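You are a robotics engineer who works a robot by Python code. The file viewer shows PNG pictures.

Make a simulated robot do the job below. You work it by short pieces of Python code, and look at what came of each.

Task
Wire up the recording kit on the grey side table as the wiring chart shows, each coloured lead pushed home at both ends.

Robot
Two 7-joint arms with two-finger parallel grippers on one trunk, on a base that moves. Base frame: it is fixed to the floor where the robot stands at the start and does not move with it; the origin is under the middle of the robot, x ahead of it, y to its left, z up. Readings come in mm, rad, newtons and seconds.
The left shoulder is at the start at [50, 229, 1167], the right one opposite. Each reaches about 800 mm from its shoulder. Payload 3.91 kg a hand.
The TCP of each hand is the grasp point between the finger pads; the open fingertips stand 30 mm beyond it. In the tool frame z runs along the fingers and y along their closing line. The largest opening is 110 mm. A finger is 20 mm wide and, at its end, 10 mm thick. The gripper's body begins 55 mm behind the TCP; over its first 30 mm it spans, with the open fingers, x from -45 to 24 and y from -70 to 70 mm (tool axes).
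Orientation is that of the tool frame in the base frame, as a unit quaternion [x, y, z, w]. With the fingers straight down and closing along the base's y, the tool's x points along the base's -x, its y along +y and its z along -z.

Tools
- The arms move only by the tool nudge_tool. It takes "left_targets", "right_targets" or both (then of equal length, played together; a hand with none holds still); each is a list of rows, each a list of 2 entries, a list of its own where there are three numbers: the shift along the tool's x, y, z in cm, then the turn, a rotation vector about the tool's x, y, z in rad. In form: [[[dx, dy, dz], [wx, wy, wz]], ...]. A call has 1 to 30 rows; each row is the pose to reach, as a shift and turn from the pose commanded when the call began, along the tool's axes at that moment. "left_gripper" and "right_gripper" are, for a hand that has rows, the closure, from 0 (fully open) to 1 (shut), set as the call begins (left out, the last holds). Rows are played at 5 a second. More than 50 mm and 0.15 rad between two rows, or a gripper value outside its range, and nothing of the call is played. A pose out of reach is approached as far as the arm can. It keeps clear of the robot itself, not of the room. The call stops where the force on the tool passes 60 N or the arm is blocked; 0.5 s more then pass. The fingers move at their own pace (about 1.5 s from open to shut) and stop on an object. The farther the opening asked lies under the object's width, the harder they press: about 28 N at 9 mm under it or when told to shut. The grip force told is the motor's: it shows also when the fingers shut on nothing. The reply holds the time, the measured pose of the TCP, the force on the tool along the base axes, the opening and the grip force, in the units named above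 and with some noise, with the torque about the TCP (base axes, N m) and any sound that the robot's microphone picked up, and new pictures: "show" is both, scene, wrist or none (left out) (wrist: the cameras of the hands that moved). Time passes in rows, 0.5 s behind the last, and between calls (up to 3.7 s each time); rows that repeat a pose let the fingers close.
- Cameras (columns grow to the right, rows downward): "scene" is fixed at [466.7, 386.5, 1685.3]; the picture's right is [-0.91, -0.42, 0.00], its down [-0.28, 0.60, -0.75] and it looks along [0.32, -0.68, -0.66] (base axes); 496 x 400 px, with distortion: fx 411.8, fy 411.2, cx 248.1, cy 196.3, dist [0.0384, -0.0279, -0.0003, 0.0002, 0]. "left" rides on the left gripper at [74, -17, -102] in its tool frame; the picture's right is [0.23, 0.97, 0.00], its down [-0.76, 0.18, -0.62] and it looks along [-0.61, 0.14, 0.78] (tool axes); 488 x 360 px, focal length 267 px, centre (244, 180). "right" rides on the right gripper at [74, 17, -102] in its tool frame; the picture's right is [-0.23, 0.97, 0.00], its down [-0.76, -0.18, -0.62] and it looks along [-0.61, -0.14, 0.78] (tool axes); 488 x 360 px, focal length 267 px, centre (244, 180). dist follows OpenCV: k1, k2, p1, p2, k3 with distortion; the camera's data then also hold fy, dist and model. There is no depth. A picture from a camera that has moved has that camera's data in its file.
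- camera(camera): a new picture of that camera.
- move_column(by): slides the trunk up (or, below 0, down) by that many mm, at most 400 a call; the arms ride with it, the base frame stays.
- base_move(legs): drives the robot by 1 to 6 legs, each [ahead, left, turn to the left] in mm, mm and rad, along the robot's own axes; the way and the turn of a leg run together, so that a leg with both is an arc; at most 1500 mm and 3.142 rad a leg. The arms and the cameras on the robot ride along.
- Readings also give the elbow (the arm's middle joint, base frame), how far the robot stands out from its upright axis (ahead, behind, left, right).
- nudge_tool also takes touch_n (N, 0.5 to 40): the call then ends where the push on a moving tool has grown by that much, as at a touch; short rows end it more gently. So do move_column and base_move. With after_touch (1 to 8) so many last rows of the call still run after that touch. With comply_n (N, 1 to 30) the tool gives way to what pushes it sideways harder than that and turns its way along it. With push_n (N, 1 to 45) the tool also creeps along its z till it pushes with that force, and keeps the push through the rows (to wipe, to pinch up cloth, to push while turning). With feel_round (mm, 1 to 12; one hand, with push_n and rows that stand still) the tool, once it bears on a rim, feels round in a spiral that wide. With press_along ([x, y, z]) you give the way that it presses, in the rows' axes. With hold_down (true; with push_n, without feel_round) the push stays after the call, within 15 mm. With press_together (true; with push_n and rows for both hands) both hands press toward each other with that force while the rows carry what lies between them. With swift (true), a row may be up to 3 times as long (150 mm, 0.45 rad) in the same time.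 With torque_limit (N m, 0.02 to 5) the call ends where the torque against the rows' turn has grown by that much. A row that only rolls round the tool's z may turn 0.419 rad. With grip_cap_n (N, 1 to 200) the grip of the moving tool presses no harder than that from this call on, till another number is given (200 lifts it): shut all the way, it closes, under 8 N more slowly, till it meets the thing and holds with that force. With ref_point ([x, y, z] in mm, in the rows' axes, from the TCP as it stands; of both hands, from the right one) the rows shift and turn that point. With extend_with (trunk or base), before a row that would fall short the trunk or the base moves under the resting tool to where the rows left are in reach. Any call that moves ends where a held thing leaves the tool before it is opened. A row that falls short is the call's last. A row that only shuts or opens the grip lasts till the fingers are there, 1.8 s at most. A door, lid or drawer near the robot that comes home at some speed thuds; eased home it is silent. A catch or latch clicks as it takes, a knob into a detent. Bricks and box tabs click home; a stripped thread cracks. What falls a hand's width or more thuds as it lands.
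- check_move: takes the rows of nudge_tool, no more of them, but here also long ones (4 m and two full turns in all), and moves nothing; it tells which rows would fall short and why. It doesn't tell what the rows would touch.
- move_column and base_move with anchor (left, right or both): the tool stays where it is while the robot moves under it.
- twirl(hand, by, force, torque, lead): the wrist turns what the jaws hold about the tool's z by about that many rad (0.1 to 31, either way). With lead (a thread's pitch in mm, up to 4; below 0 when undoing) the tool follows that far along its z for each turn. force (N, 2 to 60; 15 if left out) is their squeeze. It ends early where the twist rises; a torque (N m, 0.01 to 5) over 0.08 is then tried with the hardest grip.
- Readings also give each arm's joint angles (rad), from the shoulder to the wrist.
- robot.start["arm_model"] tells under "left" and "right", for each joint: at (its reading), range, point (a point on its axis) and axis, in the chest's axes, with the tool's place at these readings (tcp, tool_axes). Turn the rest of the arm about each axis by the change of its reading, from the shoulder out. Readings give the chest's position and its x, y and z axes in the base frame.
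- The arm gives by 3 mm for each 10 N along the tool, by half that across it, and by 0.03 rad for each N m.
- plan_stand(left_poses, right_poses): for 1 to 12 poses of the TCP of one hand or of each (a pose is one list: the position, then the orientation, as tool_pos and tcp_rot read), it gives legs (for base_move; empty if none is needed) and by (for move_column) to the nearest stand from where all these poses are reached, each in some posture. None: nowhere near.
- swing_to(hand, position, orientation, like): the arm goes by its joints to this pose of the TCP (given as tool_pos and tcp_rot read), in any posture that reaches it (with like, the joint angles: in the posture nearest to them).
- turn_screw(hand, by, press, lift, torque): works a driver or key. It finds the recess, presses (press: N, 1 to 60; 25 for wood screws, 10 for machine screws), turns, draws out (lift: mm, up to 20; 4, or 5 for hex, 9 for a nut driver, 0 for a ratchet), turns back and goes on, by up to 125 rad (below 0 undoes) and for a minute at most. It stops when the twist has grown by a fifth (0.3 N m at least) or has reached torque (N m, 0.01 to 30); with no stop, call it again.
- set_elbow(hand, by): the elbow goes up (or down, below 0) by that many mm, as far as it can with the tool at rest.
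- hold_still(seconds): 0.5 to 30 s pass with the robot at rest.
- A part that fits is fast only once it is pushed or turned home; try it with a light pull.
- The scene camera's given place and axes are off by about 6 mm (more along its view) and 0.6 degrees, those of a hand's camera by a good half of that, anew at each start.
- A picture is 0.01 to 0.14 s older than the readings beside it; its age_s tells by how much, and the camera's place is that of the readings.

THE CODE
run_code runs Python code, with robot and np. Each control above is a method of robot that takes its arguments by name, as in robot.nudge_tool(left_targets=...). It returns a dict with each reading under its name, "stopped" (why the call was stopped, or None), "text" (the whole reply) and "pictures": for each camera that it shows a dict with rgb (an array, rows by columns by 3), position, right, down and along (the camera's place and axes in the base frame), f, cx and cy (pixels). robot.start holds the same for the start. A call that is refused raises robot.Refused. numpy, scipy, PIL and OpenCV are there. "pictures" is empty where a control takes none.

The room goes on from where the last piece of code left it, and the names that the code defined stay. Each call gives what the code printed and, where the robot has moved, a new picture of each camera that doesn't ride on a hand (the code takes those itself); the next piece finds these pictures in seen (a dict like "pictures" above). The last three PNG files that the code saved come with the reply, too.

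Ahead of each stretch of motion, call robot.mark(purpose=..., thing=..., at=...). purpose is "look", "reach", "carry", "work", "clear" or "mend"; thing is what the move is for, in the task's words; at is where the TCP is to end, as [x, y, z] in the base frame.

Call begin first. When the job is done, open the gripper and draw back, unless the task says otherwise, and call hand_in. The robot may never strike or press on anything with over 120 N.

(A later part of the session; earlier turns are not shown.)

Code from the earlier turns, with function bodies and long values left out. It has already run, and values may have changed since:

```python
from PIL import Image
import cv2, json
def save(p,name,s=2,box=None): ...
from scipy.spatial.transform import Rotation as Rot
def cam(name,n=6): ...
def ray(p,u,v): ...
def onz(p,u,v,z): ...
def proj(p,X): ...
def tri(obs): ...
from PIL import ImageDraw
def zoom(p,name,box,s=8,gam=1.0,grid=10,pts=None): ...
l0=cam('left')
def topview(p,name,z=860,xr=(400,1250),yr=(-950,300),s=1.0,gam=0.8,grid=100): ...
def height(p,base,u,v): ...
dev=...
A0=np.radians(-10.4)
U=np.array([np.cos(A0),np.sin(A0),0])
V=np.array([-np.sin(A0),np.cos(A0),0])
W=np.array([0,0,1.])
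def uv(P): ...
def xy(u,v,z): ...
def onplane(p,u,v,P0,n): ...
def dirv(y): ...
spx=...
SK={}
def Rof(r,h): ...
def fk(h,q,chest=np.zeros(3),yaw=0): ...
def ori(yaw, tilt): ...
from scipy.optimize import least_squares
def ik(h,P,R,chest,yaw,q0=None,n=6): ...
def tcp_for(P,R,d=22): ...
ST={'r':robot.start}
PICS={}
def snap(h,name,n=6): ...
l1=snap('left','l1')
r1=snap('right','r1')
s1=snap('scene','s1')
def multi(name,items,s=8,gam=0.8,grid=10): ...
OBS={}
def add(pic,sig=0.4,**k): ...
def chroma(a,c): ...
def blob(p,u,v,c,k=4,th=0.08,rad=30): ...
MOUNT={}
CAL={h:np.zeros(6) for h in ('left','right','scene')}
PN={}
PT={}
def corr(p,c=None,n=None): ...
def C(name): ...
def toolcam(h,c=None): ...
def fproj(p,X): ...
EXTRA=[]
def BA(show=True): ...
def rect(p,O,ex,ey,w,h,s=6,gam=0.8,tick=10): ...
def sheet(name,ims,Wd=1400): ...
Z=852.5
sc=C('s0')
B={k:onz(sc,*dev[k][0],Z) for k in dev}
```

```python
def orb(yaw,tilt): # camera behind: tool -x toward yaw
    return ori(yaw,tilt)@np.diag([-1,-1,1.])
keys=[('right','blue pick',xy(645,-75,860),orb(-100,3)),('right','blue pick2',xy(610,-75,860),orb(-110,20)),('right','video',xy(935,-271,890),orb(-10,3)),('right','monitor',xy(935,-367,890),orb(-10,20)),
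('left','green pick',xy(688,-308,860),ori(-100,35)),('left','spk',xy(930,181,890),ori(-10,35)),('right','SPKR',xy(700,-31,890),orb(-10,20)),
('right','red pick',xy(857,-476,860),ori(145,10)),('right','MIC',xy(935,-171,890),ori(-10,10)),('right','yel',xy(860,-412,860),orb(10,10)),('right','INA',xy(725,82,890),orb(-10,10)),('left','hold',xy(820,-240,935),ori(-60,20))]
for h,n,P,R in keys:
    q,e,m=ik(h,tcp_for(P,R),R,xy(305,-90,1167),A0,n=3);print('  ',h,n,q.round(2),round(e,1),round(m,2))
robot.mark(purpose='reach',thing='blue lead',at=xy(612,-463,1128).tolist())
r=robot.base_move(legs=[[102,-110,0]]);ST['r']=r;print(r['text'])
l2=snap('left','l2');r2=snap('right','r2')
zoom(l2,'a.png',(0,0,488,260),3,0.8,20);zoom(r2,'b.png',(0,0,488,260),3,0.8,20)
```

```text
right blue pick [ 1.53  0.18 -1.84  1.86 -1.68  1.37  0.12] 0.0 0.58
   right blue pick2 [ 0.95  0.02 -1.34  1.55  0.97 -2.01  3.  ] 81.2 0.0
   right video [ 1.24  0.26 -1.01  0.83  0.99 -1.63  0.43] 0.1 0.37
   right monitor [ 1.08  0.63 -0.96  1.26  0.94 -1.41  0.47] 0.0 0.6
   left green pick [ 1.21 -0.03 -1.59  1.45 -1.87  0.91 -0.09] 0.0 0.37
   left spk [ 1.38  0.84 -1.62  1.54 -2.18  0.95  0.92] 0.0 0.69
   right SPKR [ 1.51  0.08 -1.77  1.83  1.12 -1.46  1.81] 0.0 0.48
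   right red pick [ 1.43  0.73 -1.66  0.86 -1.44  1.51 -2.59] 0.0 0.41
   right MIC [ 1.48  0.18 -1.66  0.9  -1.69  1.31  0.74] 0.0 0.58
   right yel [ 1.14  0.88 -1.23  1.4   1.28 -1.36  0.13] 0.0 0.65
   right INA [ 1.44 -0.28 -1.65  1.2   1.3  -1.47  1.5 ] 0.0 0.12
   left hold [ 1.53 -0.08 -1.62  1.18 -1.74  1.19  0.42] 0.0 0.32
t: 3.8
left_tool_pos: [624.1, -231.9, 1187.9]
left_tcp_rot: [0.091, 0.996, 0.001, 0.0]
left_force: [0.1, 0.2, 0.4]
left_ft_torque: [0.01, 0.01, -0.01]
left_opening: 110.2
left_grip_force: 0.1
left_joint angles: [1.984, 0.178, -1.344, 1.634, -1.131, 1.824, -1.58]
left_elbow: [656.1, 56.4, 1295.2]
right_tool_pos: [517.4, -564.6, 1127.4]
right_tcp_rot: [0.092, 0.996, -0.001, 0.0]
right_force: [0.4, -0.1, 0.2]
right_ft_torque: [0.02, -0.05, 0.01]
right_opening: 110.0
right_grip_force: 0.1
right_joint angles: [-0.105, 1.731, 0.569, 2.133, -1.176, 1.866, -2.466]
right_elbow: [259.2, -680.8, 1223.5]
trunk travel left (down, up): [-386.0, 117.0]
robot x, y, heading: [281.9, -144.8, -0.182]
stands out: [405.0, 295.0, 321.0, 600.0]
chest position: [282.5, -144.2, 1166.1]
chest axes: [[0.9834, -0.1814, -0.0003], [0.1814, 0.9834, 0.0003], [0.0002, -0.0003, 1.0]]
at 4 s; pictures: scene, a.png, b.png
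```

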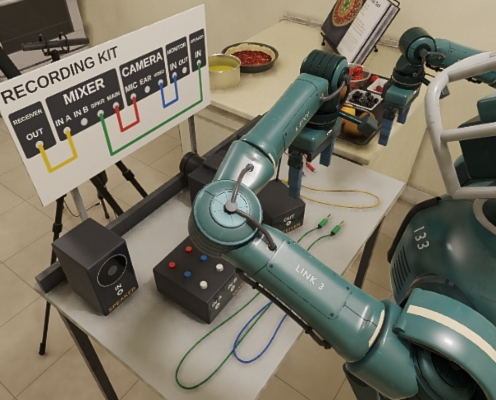

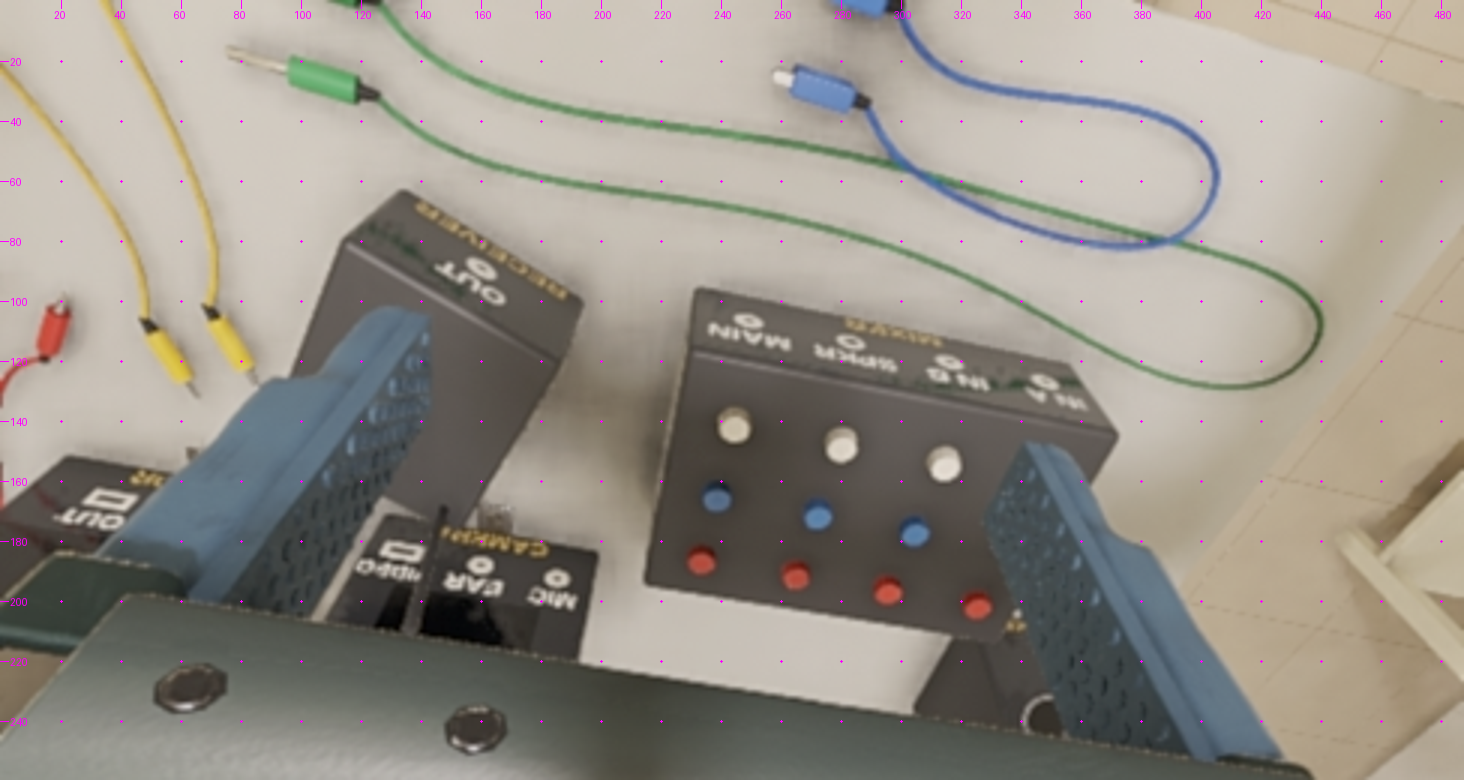

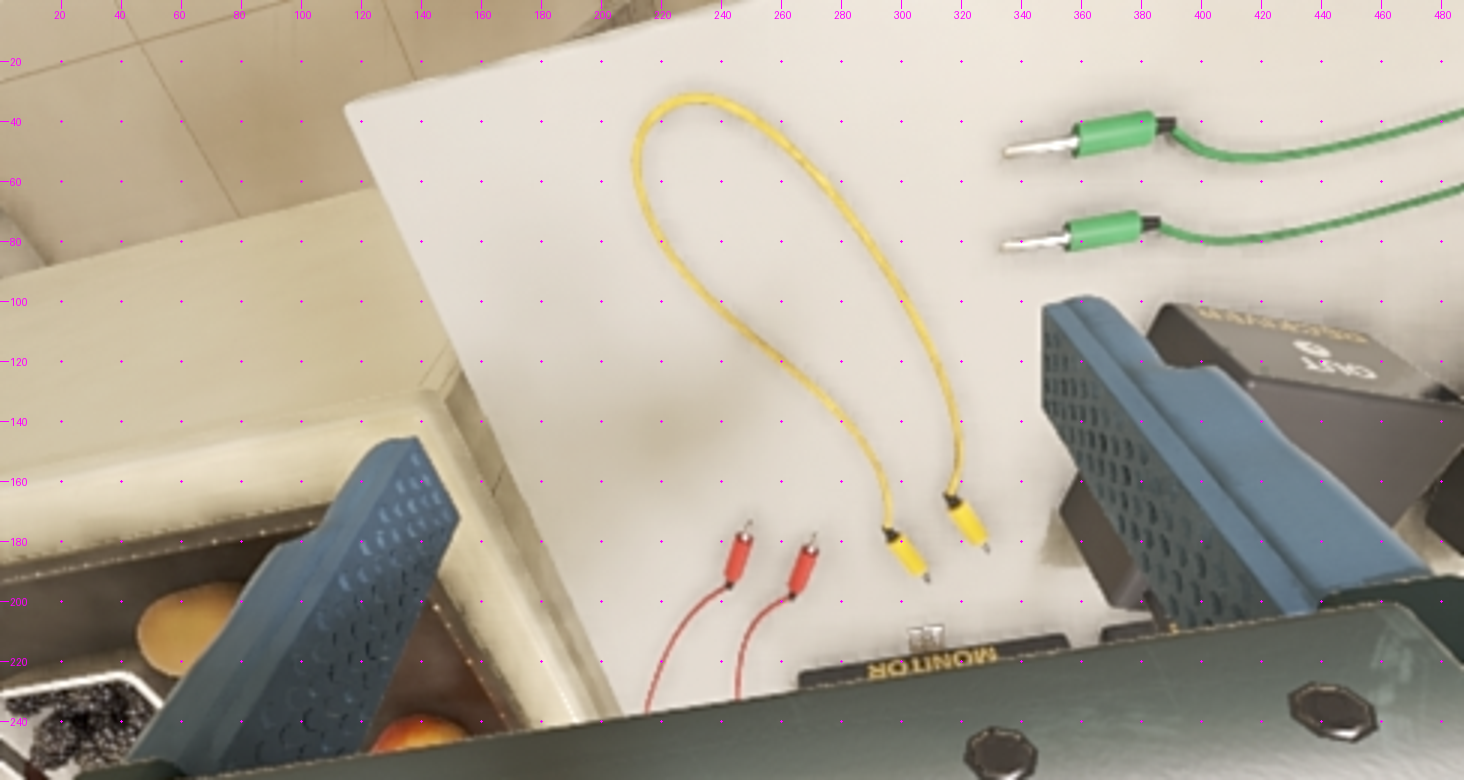

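```python
multi('a.png',[(l2,(0,140,205,225)),(l2,(0,55,205,135))],7)
multi('b.png',[(l2,(205,90,380,225)),(l2,(250,0,310,50))],7)
multi('c.png',[(r2,(235,155,400,235)),(r2,(375,95,488,145))],8)
```

```text
at 4 s; pictures: a.png, b.png, c.png
```

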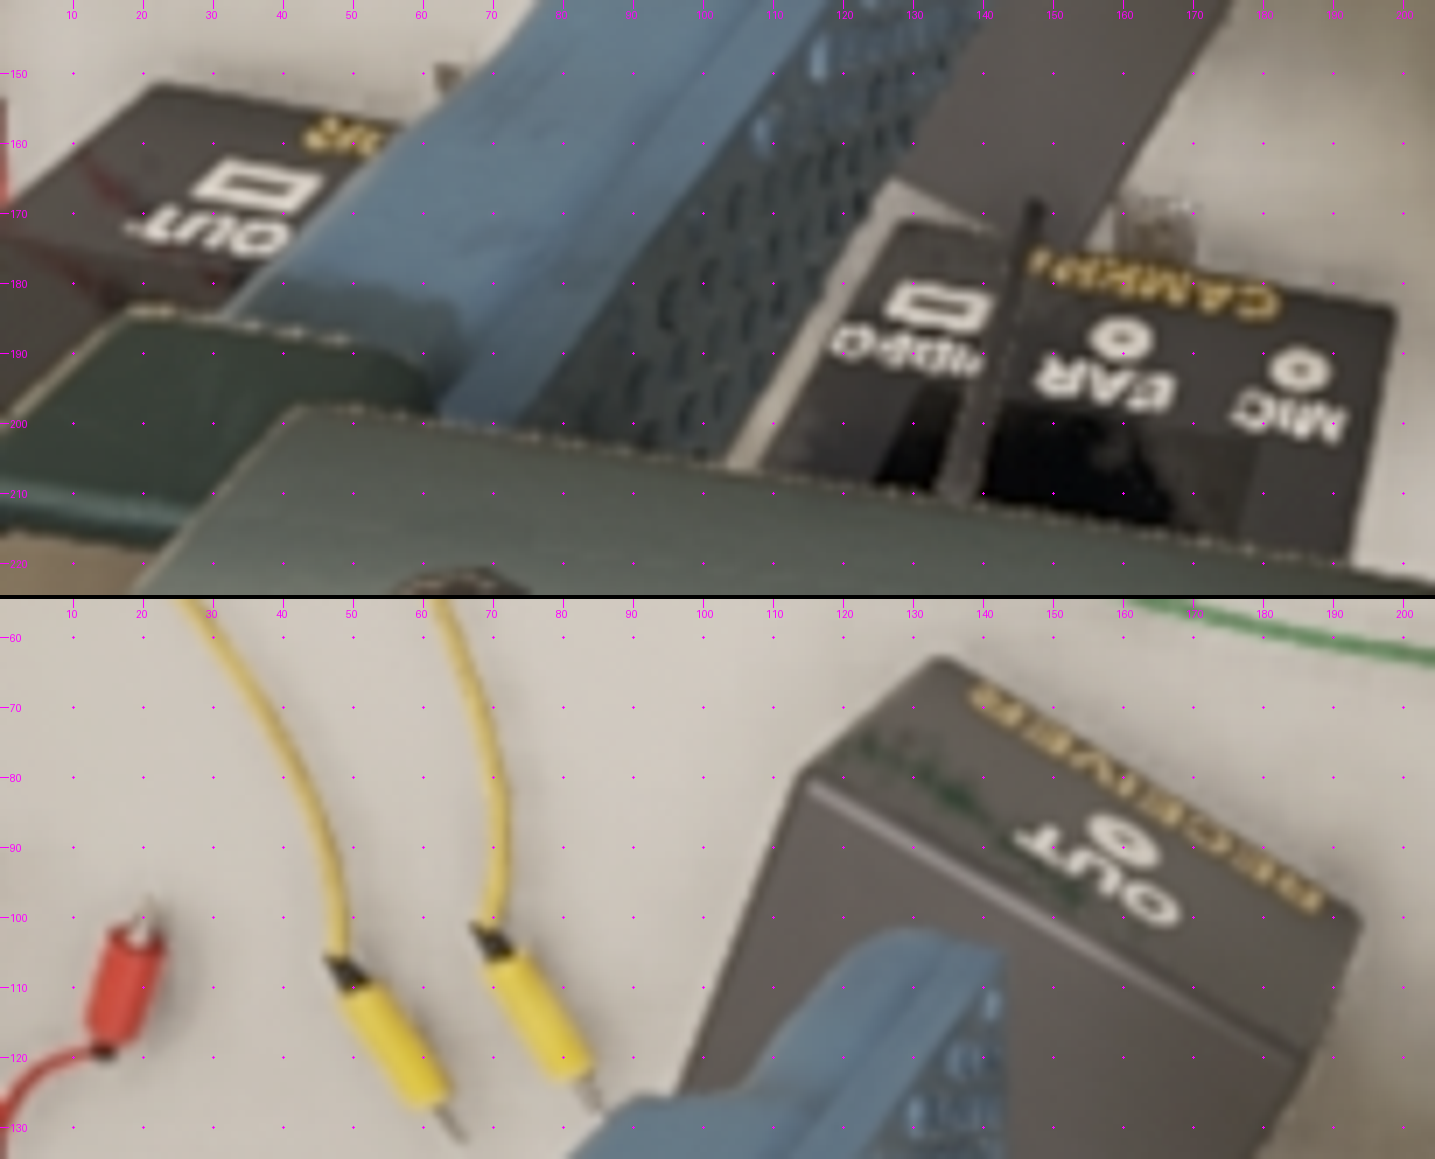

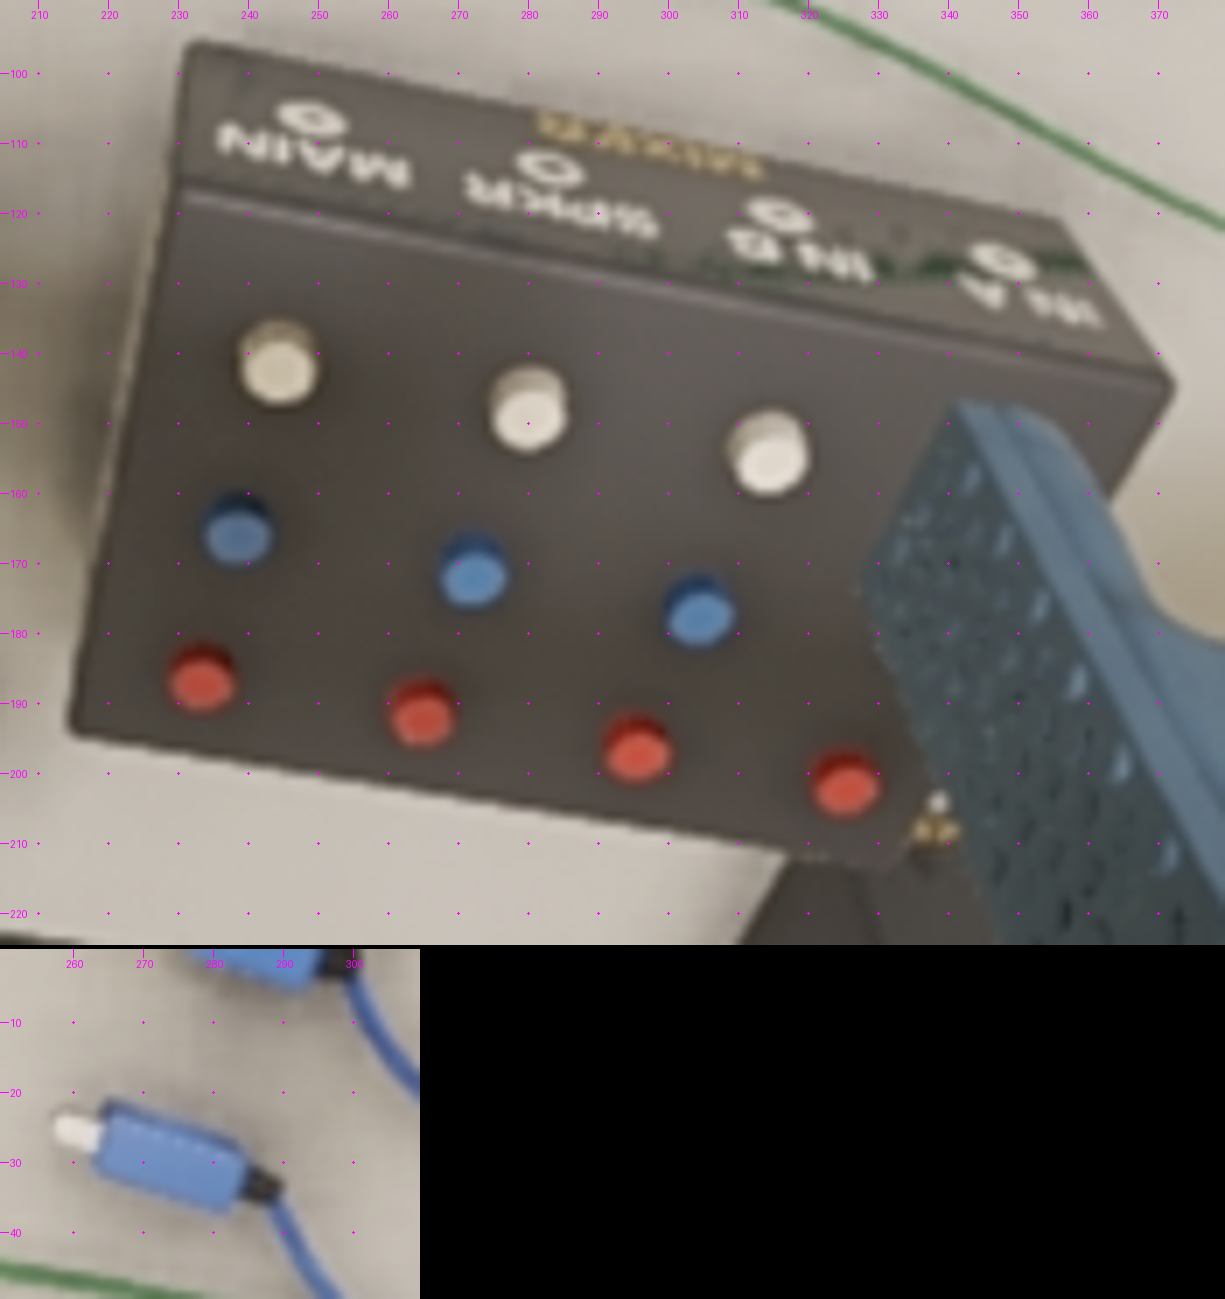

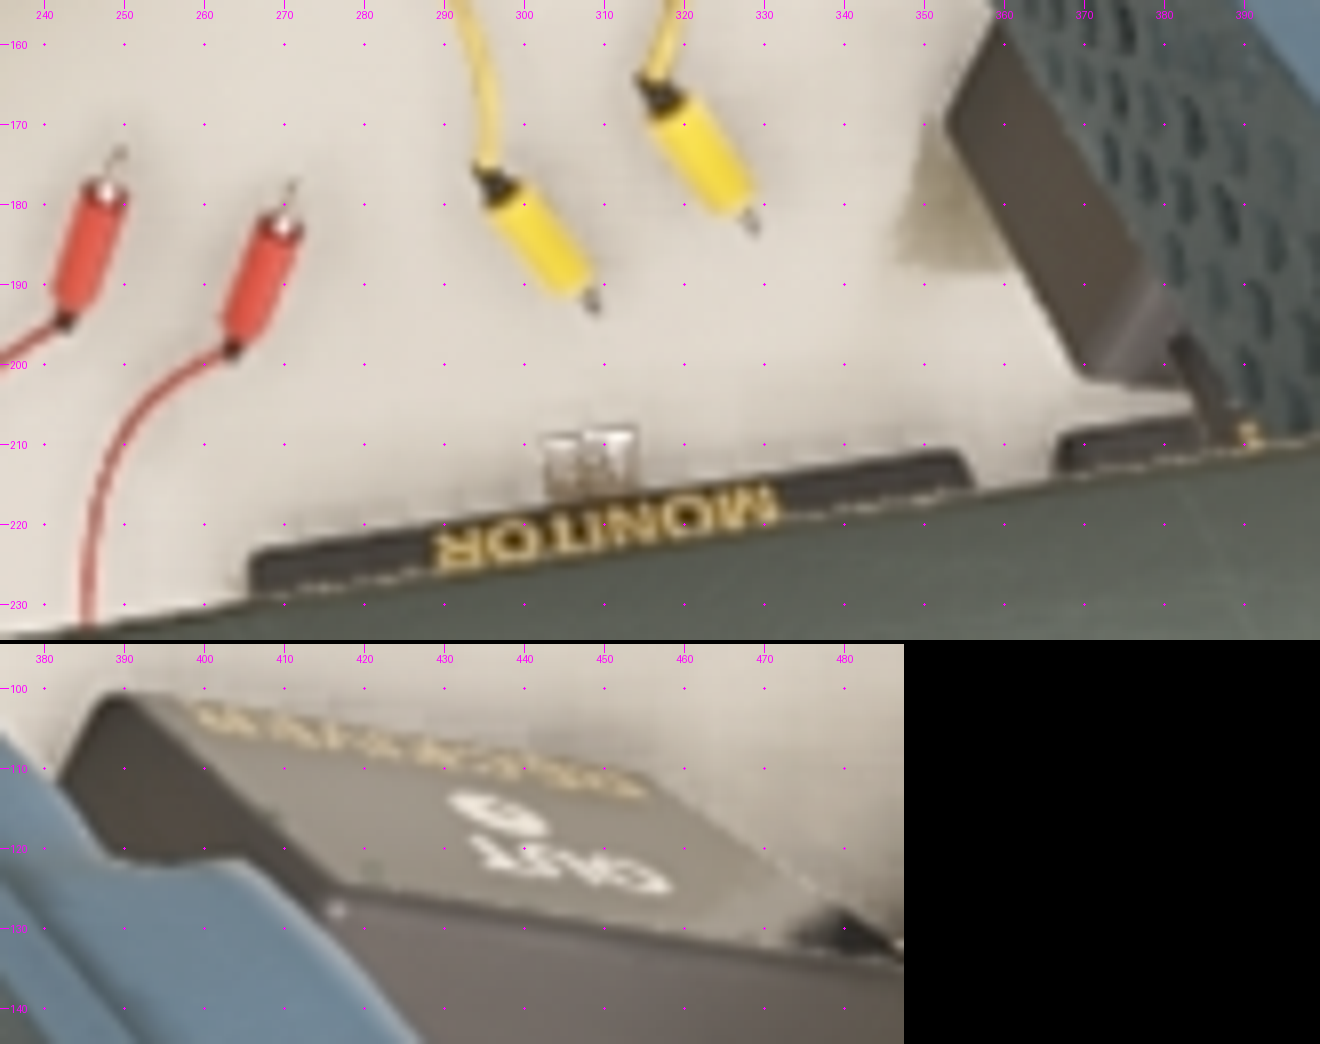

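```python
def pose_from_pic(p,h):
    o,M=MOUNT[h];R=Rot.from_matrix(np.stack([p['right'],p['down'],p['along']],1)@M.T).as_matrix();return p['position']-R@o,R
def setpose(p,T,R):
    o,M=MOUNT[p['hand']];M=R@M;p.update(T=T,R=R,position=T+R@o,right=M[:,0],down=M[:,1],along=M[:,2])
def avgpose(ps): return np.mean([p[0] for p in ps],0),Rot.from_matrix(np.array([p[1] for p in ps])).mean().as_matrix()
for k in ('l0','l1','l2','r0','r1','r2'):
    p=PICS[k];setpose(p,*avgpose([(p['T'],p['R']),pose_from_pic(p,p['hand'])]))
def cur(h):
    r=ST['r'];return avgpose([(np.array(r[h+'_tool_pos']),Rof(r,h)),pose_from_pic(robot.camera(camera=h)['pictures'][h],h)])
def snap(h,name,n=5):
    p=cam(h,n);p['hand']=h
    if h!='scene': setpose(p,*cur(h));p['open']=ST['r'][h+'_opening']
    PICS[name]=p;return p
add('l2',0.3,MOUT=(36.4,165.8),VID=(133.6,183.4),EAR=(159.7,187.9),MIC=(185.1,192.4),ROUT=(159.9,89),MAIN=(249.1,106.5),SPKR=(283.1,113.6),INB=(315.9,120.3),INA=(347.7,126.7),w4=(244.4,142.8),w3=(280,149.3),w2=(314.4,155.6),k4=(238.5,166.3),k3=(272.1,172.2),k2=(304.5,177.9),n4=(233.3,187.3),n3=(264.8,192.4),n2=(295.5,197.4),n1=(325.3,202.2))
add('l2',0.7,rfr=(133.7,62.4),rtr=(113,80),rfl=(194.7,100),rtl=(186,120.5),mfr=(231,95),mtr=(229.3,116),mfl=(356,120.6),mtl=(372.7,144.5),mbr=(214,194.5),ofr=(22,151),cfl=(199.3,183),cfr=(127.7,170.7),a1=(147.5,168.8))
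add('r2',0.7,ofr=(265.5,223.2),ofl=(354.3,210.5),cfr=(366.5,208.6),rfr=(388.3,100),rtr=(415.5,126.3),tc=(114,34.5),a2=(381.8,197),ROUT=(436.8,115.7))
add('s0',0.7,rfl=(271,239.3),rtl=(272,218),mbr=(215.5,211),ofl=(246,186),ofr=(278,159),cfr=(241.7,190),a1=(251.5,191),a2=(276,180.7))
def addblobs(pic,names,k=3,sig=0.6):
    for n in names:
        q=fproj(C(pic),PT[n])[0];c=blob(PICS[pic],*q,n[0],k=k);print(pic,n,(c-q).round(1));add(pic,sig,**{n:c})
PT['r1']=onz(C('s0'),299.5,170.3,859)
addblobs('l2',['g2','b2','y1','y2','r1']);addblobs('r2',['g1','g2','y1','y2','r1','r2'])
OBS['b1'].pop('r1');OBS['b2'].pop('r1')
def same(names,ax,sig):
    def e(P,c):
        z=np.array([P[n]@ax for n in names if n in P]);return (z-z.mean())/sig
    return e
EXTRA[:]=[same(['tc','tl','mfl','mfr','rfr','rfl','sfl','ofl','ofr','cfr'],W,0.7),same([a+b for a in 'wkn' for b in '1234'],W,0.2),same(['INA','INB','SPKR','MAIN'],W,0.1),same(['MIC','EAR','VID'],W,0.1),same(['MIN','MOUT'],W,0.1)]
BA()
from scipy.interpolate import PchipInterpolator
def path(start,wps,vmax,wmax):
    Ps=np.array([start[0]]+[w[0] for w in wps]);Rs=[start[1]]+[w[1] for w in wps]
    rv=[Rot.from_matrix(Rs[i].T@Rs[i+1]).as_rotvec() for i in range(len(wps))]
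    d=np.array([max(np.linalg.norm(Ps[i+1]-Ps[i])/vmax,np.linalg.norm(rv[i])/wmax,1e-3) for i in range(len(wps))]);s=np.r_[0,np.cumsum(d)]
    fp=PchipInterpolator(s,Ps)
    def at(t):
        x=t*s[-1];i=min(np.searchsorted(s,x,'right')-1,len(wps)-1)
        return fp(x),Rs[i]@Rot.from_rotvec(rv[i]*(x-s[i])/d[i]).as_matrix()
    return at,s[-1]
def mkrows(tg,vmax=40,wmax=0.135,ease=0.5,n=None,starts=None):
    st={h:(starts or {}).get(h) or cur(h) for h in tg};pa={h:path(st[h],tg[h],vmax,wmax) for h in tg}
    N=n or max(1,int(np.ceil(max(p[1] for p in pa.values()))))
    while True:
        t=np.arange(N+1)/N;t=(1-ease)*t+ease*(3*t*t-2*t**3);ok=True;out={}
        for h in tg:
            ps=[pa[h][0](x) for x in t];T,R=st[h]
            for a,b in zip(ps,ps[1:]):
                if np.linalg.norm(a[0]-b[0])>min(49,vmax*1.3) or Rot.from_matrix(a[1].T@b[1]).magnitude()>0.147: ok=False
            out[h+'_targets']=[[(R.T@(P-T)/10).tolist(),Rot.from_matrix(R.T@Q).as_rotvec().tolist()] for P,Q in ps[1:]]
        if ok:return out
        N+=1
def rep(r,hs):
    print('t',r['t'],'stopped:',r['stopped'])
    for h in hs: print(' ',h,'uv',uv(r[h+'_tool_pos']).round(1),'F',uv(r[h+'_force']).round(1),'M',uv(r[h+'_ft_torque']).round(2),'open',r[h+'_opening'],'grip',r[h+'_grip_force'],'q',np.round(r[h+'_joint angles'],2))
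    for l in r['text'].split('\n'):
        if l.split(':')[0] not in robot.start: print('  >>',l)
def go(left=None,right=None,lo=None,ro=None,vmax=40,wmax=0.135,ease=0.5,n=None,check=False,hold=0,**kw):
    tg={h:w for h,w in (('left',left),('right',right)) if w is not None}
    rows=mkrows(tg,vmax,wmax,ease,n)
    for k in rows: rows[k]+=[rows[k][-1]]*hold
    if check: print(len(list(rows.values())[0]),'rows:',robot.check_move(**rows)['text']);return
    if lo is not None:kw['left_gripper']=1-lo/110
    if ro is not None:kw['right_gripper']=1-ro/110
    r=robot.nudge_tool(**rows,**kw);ST['r']=r;rep(r,tg)
    for h in tg:
        T,R=cur(h);print('  err',h,uv(T-tg[h][-1][0]).round(1),uv(Rot.from_matrix(R@tg[h][-1][1].T).as_rotvec()*1000).round(0))
    return r
def mark(p,t,at): robot.mark(purpose=p,thing=t,at=[float(x) for x in at])
LP=[(xy(660,60,1170),ori(-145,15)),(xy(640,230,1080),ori(-100,35))]
RP=[(xy(625,-250,1050),orb(-60,0)),(xy(640,-76,945),orb(-101,3))]
go(left=LP,right=RP,check=True)
```

```text
l2 g2 [ 0.8 -0.1]
l2 b2 [ 1.2 -0.3]
l2 y1 [ 0.8 -1.3]
l2 y2 [ 0.9 -1. ]
l2 r1 [-1.6  2.1]
r2 g1 [-0.9  2. ]
r2 g2 [-0.3  1.4]
r2 y1 [0.1 0.8]
r2 y2 [-0.6  1.2]
r2 r1 [-1.3  0.6]
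r2 r2 [-0.5  0.5]
rms 0.45
left [-0.4  0.2 -4.8] [-4.2 -2.7  0.4] +- [2.  1.9 3. ] [3.2 2.6 2.4]
right [0.7 0.5 3. ] [-0.3  1.3 -5.7] +- [2.  1.9 3. ] [3.4 3.2 2.9]
scene [-0.2  2.3 11.6] [-16.2   0.6  -5.3] +- [3.4 3.3 4.3] [2.9 3.2 3.3]
g1 [ 647.9 -306.6  860.5] [2.6 2.  3.2] 
g2 [ 688.3 -308.8  860.6] [2.6 2.  3.2] 
b1 [597.9 -75.8 864.9] [2.8 2.4 4.7] 
b2 [638.2 -77.1 865.2] [2.7 2.2 3.8] 
y1 [ 860.  -411.9  856.6] [3.1 2.5 3.6] 
r1 [ 860.5 -476.8  859.9] [3.4 2.7 3.9] {'l2': array([ 0.7, -1.9])}
r2 [ 842.2 -512.4  857.6] [3.5 2.8 4.3] 
y2 [ 843.4 -375.4  857.1] [3.1 2.3 3.5] 
INA [744.9  81.2 890.7] [2.9 2.4 3.1] 
INB [745.8  24.8 890.7] [2.8 2.3 3.1] 
SPKR [746.6 -31.3 890.7] [2.8 2.2 3.1] 
MAIN [747.3 -87.4 890.7] [2.7 2.2 3.1] 
ROUT [ 750.8 -226.2  890.9] [2.7 2.1 3.2] 
MIC [ 952.9 -170.1  890.7] [3.4 2.4 3.5] 
EAR [ 952.1 -220.2  890.7] [3.3 2.4 3.5] 
VID [ 951.8 -270.4  890.7] [3.3 2.5 3.5] 
MOUT [ 950.  -446.4  889.9] [4.  4.1 4.8] 
w4 [782.9 -86.7 943.6] [2.7 2.1 3. ] 
w3 [782.  -30.7 943.6] [2.7 2.2 3. ] 
w2 [780.9  25.4 943.6] [2.8 2.3 3. ] 
w1 [780.1  81.8 943.5] [2.9 2.4 3. ] 
k4 [827.7 -86.2 943.6] [2.8 2.2 3. ] 
k3 [827.  -30.  943.6] [2.8 2.2 3. ] 
k2 [826.2  26.2 943.6] [2.9 2.3 3. ] 
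k1 [825.2  82.4 943.5] [3.  2.4 3. ] 
n4 [873.2 -85.5 943.5] [2.9 2.3 3. ] 
n3 [872.5 -29.4 943.5] [3.  2.3 3. ] 
n2 [871.4  26.9 943.5] [3.  2.4 3. ] 
n1 [870.4  83.2 943.5] [3.1 2.5 3. ] 
tc [ 567.4 -618.9  852.9] [2.5 2.5 3.3] 
mfl [746.5 109.7 853.3] [3.1 2.6 3.3] 
mtl [745.9 109.4 935.2] [3.  2.5 3.4] 
mtr [ 751.5 -116.7  931. ] [3.  2.3 4. ] 
mfr [ 749.7 -116.6  853. ] [2.9 2.3 3.3] 
rfr [ 733.  -275.9  853.3] [2.7 2.1 3.2] 
rtr [ 733.2 -276.8  934.4] [2.6 2.  3.1] 
sfl [948.  229.3 853.2] [4.1 3.1 3.3] 
scm [ 943.2 -410.9  848.8] [6.  7.6 7.7] 
tl [574.9 276.1 853.1] [3.2 3.1 3.3] 
rfl [ 772.3 -176.9  853.3] [3.  2.4 3.3] 
rtl [ 770.7 -177.3  935.5] [3.2 2.5 4.6] 
mbr [ 905.3 -114.8  934.4] [3.8 2.6 4.2] 
ofr [ 951.3 -493.7  853. ] [3.4 2.9 3.3] 
cfr [ 954.  -294.2  853.2] [3.5 2.5 3.3] 
a1 [ 873.8 -232.1  934.5] [3.9 3.1 4.9] 
ofl [ 954.1 -317.4  853.2] [3.6 2.6 3.3] 
a2 [ 842.8 -306.7  936. ] [3.3 2.3 3.5] 
15 rows: right hand would fall short: row 11, 12, 13, 14, 15 (row 11: joint 1, 2 at its end (1 is at the shoulder); short by 29.0 mm and 0.105 rad; the last pose is in reach with the trunk moved by 50.0 mm; with extend_with the robot looks for a place from which the rows are in reach)
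at 4 s; pictures: scene
```

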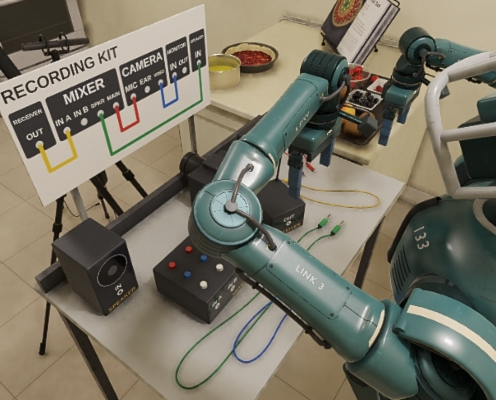

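```python
def chest(): 
    r=ST['r'];a=np.array(r['chest axes']);return np.array(r['chest position']),np.arctan2(a[0,1],a[0,0])
qr=np.array(ST['r']['right_joint angles'])
for P,R in ((xy(640,-76,975),orb(-101,3)),):
    q,e,m=ik('right',P,R,*chest(),q0=[1.4,0.2,-1.5,1.8,-1.5,1.5,0.1],n=1);print(q,e,m)
    for t in np.linspace(0,1,11):
        p,r_,j=fk('right',qr+(q-qr)*t,*chest());print(uv(p).round(),uv(r_[:,2]).round(2),'elbow',uv(j[3]).round())
go(left=LP,check=True)
```

```text
[ 1.817  0.184 -1.803  1.92  -1.394  1.369  0.123] 0.0022201355036449454 0.585292520323806
[ 610. -461. 1128.] [-0. -0. -1.] elbow [ 376. -624. 1224.]
[ 618. -460. 1097.] [ 0.01  0.17 -0.98] elbow [ 372. -630. 1176.]
[ 634. -437. 1067.] [ 0.01  0.34 -0.94] elbow [ 385. -627. 1129.]
[ 653. -395. 1045.] [-0.01  0.47 -0.88] elbow [ 414. -615. 1090.]
[ 671. -337. 1034.] [-0.06  0.55 -0.83] elbow [ 457. -595. 1064.]
[ 680. -270. 1031.] [-0.13  0.58 -0.8 ] elbow [ 506. -567. 1055.]
[ 678. -202. 1032.] [-0.2   0.56 -0.81] elbow [ 556. -533. 1065.]
[ 664. -143. 1030.] [-0.24  0.47 -0.85] elbow [ 600. -493. 1091.]
[ 647.  -98. 1019.] [-0.22  0.33 -0.92] elbow [ 634. -450. 1132.]
[635. -75. 998.] [-0.15  0.15 -0.98] elbow [ 652. -404. 1182.]
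[640. -76. 975.] [-0.   -0.05 -1.  ] elbow [ 654. -358. 1237.]
15 rows: every row is in reach
at 4 s; pictures: scene
```

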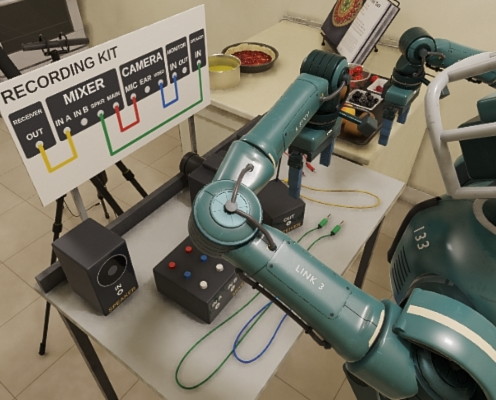

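```python
mark('clear','blue lead',LP[-1][0])
go(left=LP,lo=36)
P,R=xy(640,-76,975),orb(-101,3)
mark('reach','blue lead',P)
r=robot.swing_to(hand='right',position=P.tolist(),orientation=Rot.from_matrix(R).as_quat().tolist(),like=q.tolist());ST['r']=r;rep(r,['right'])
l3=snap('left','l3');r3=snap('right','r3')
def allp(k): 
    q=fproj(C(k),np.array(list(PT.values())));return q[(abs(q)<600).all(1)]
zoom(l3,'a.png',(0,0,488,280),2,0.8,20,allp('l3'));zoom(r3,'b.png',(0,0,488,280),3,0.8,20,allp('r3'))
```

```text
t 7.4 stopped: None
  left uv [ 640.4  230.4 1079.1] F [ 0.  -0.2  0. ] M [ 0.02  0.01 -0.02] open 36.4 grip 0.1 q [ 1.74  1.6  -1.5   2.04 -0.92  1.49 -1.07]
  >> left joints allow a turn about the tool's z of: [1.92, -4.014]
  err left [ 0.6  0.6 -1.1] [-3. -0.  3.]
t 11.6 stopped: None
  right uv [639.6 -75.9 974.7] F [-0.4  0.3 -0.3] M [ 0.04 -0.03  0.04] open 110.0 grip 0.1 q [ 1.8   0.19 -1.78  1.92 -1.4   1.39  0.13]
at 12 s; pictures: scene, a.png, b.png
```

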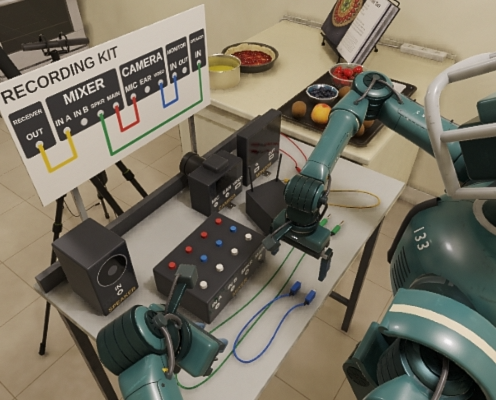

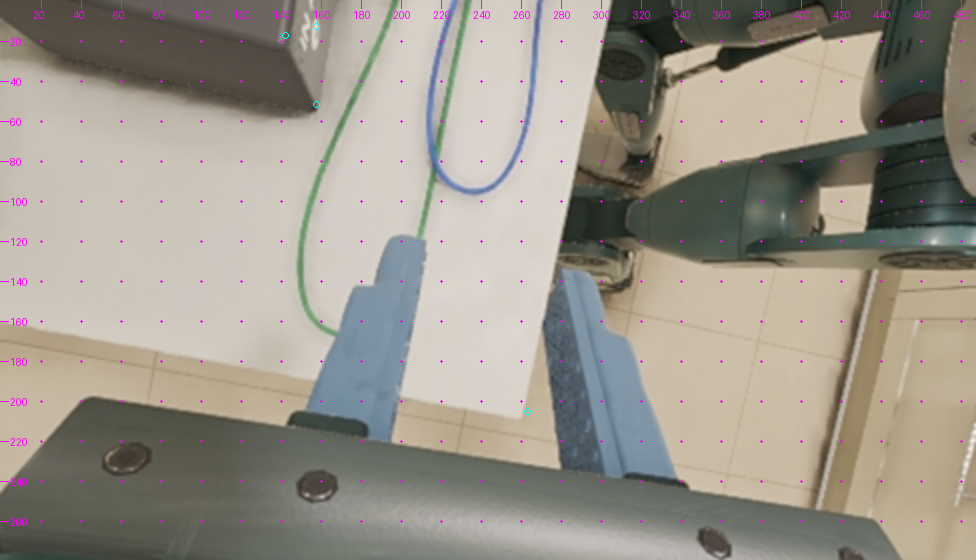

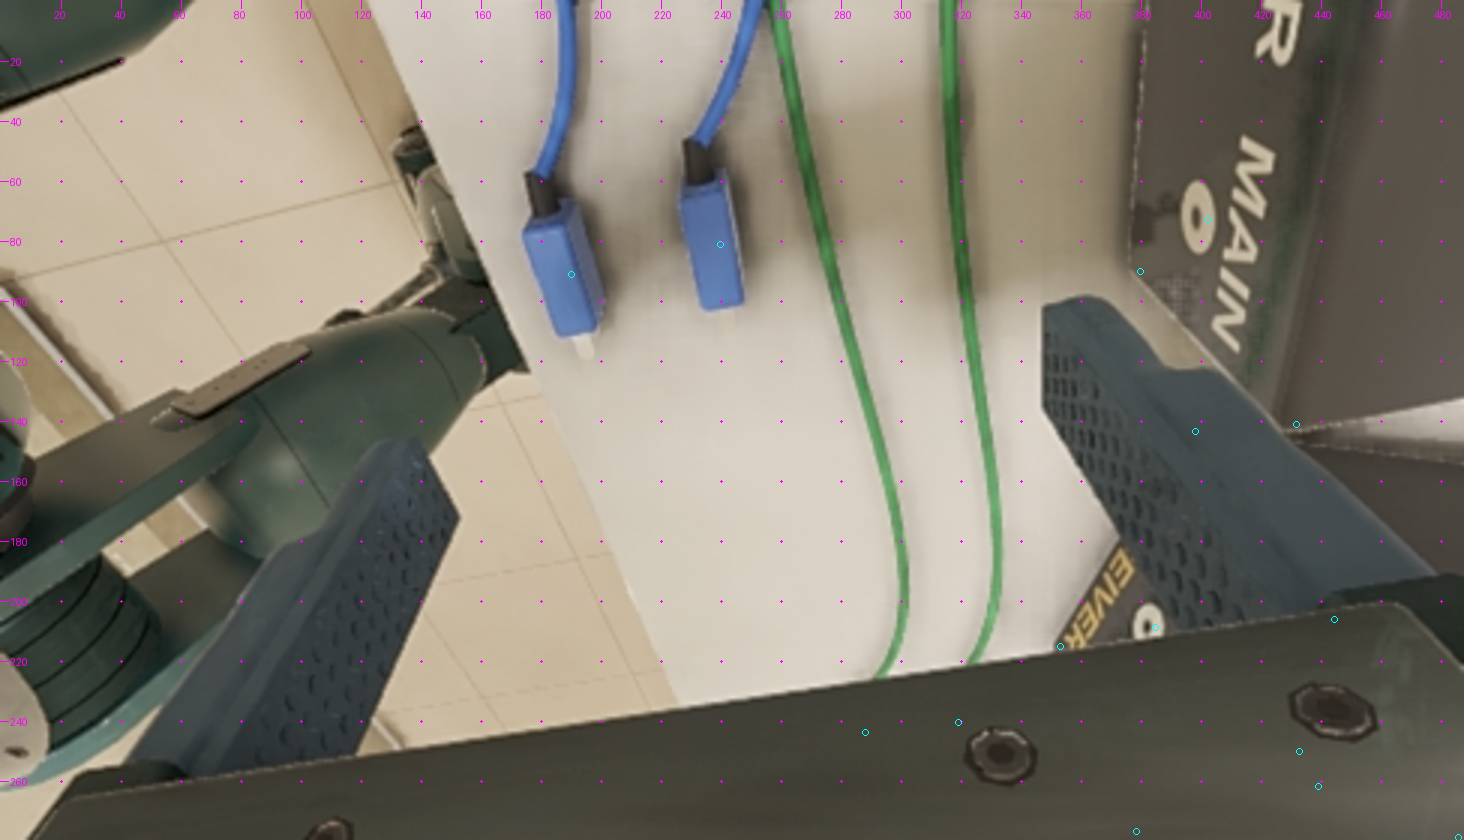

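```python
multi('a.png',[(r3,(165,40,255,125)),(r3,(365,50,415,100)),(r3,(365,195,400,220)),(r3,(410,130,445,160)),(l3,(130,0,170,65)),(l3,(245,190,275,220))],9)
multi('b.png',[(l3,(180,105,300,175)),(l1,(115,95,155,150)),(l0,(315,135,360,190)),(r1,(120,135,165,190)),(r3,(335,90,380,150))],9)
```

```text
at 12 s; pictures: a.png, b.png
```

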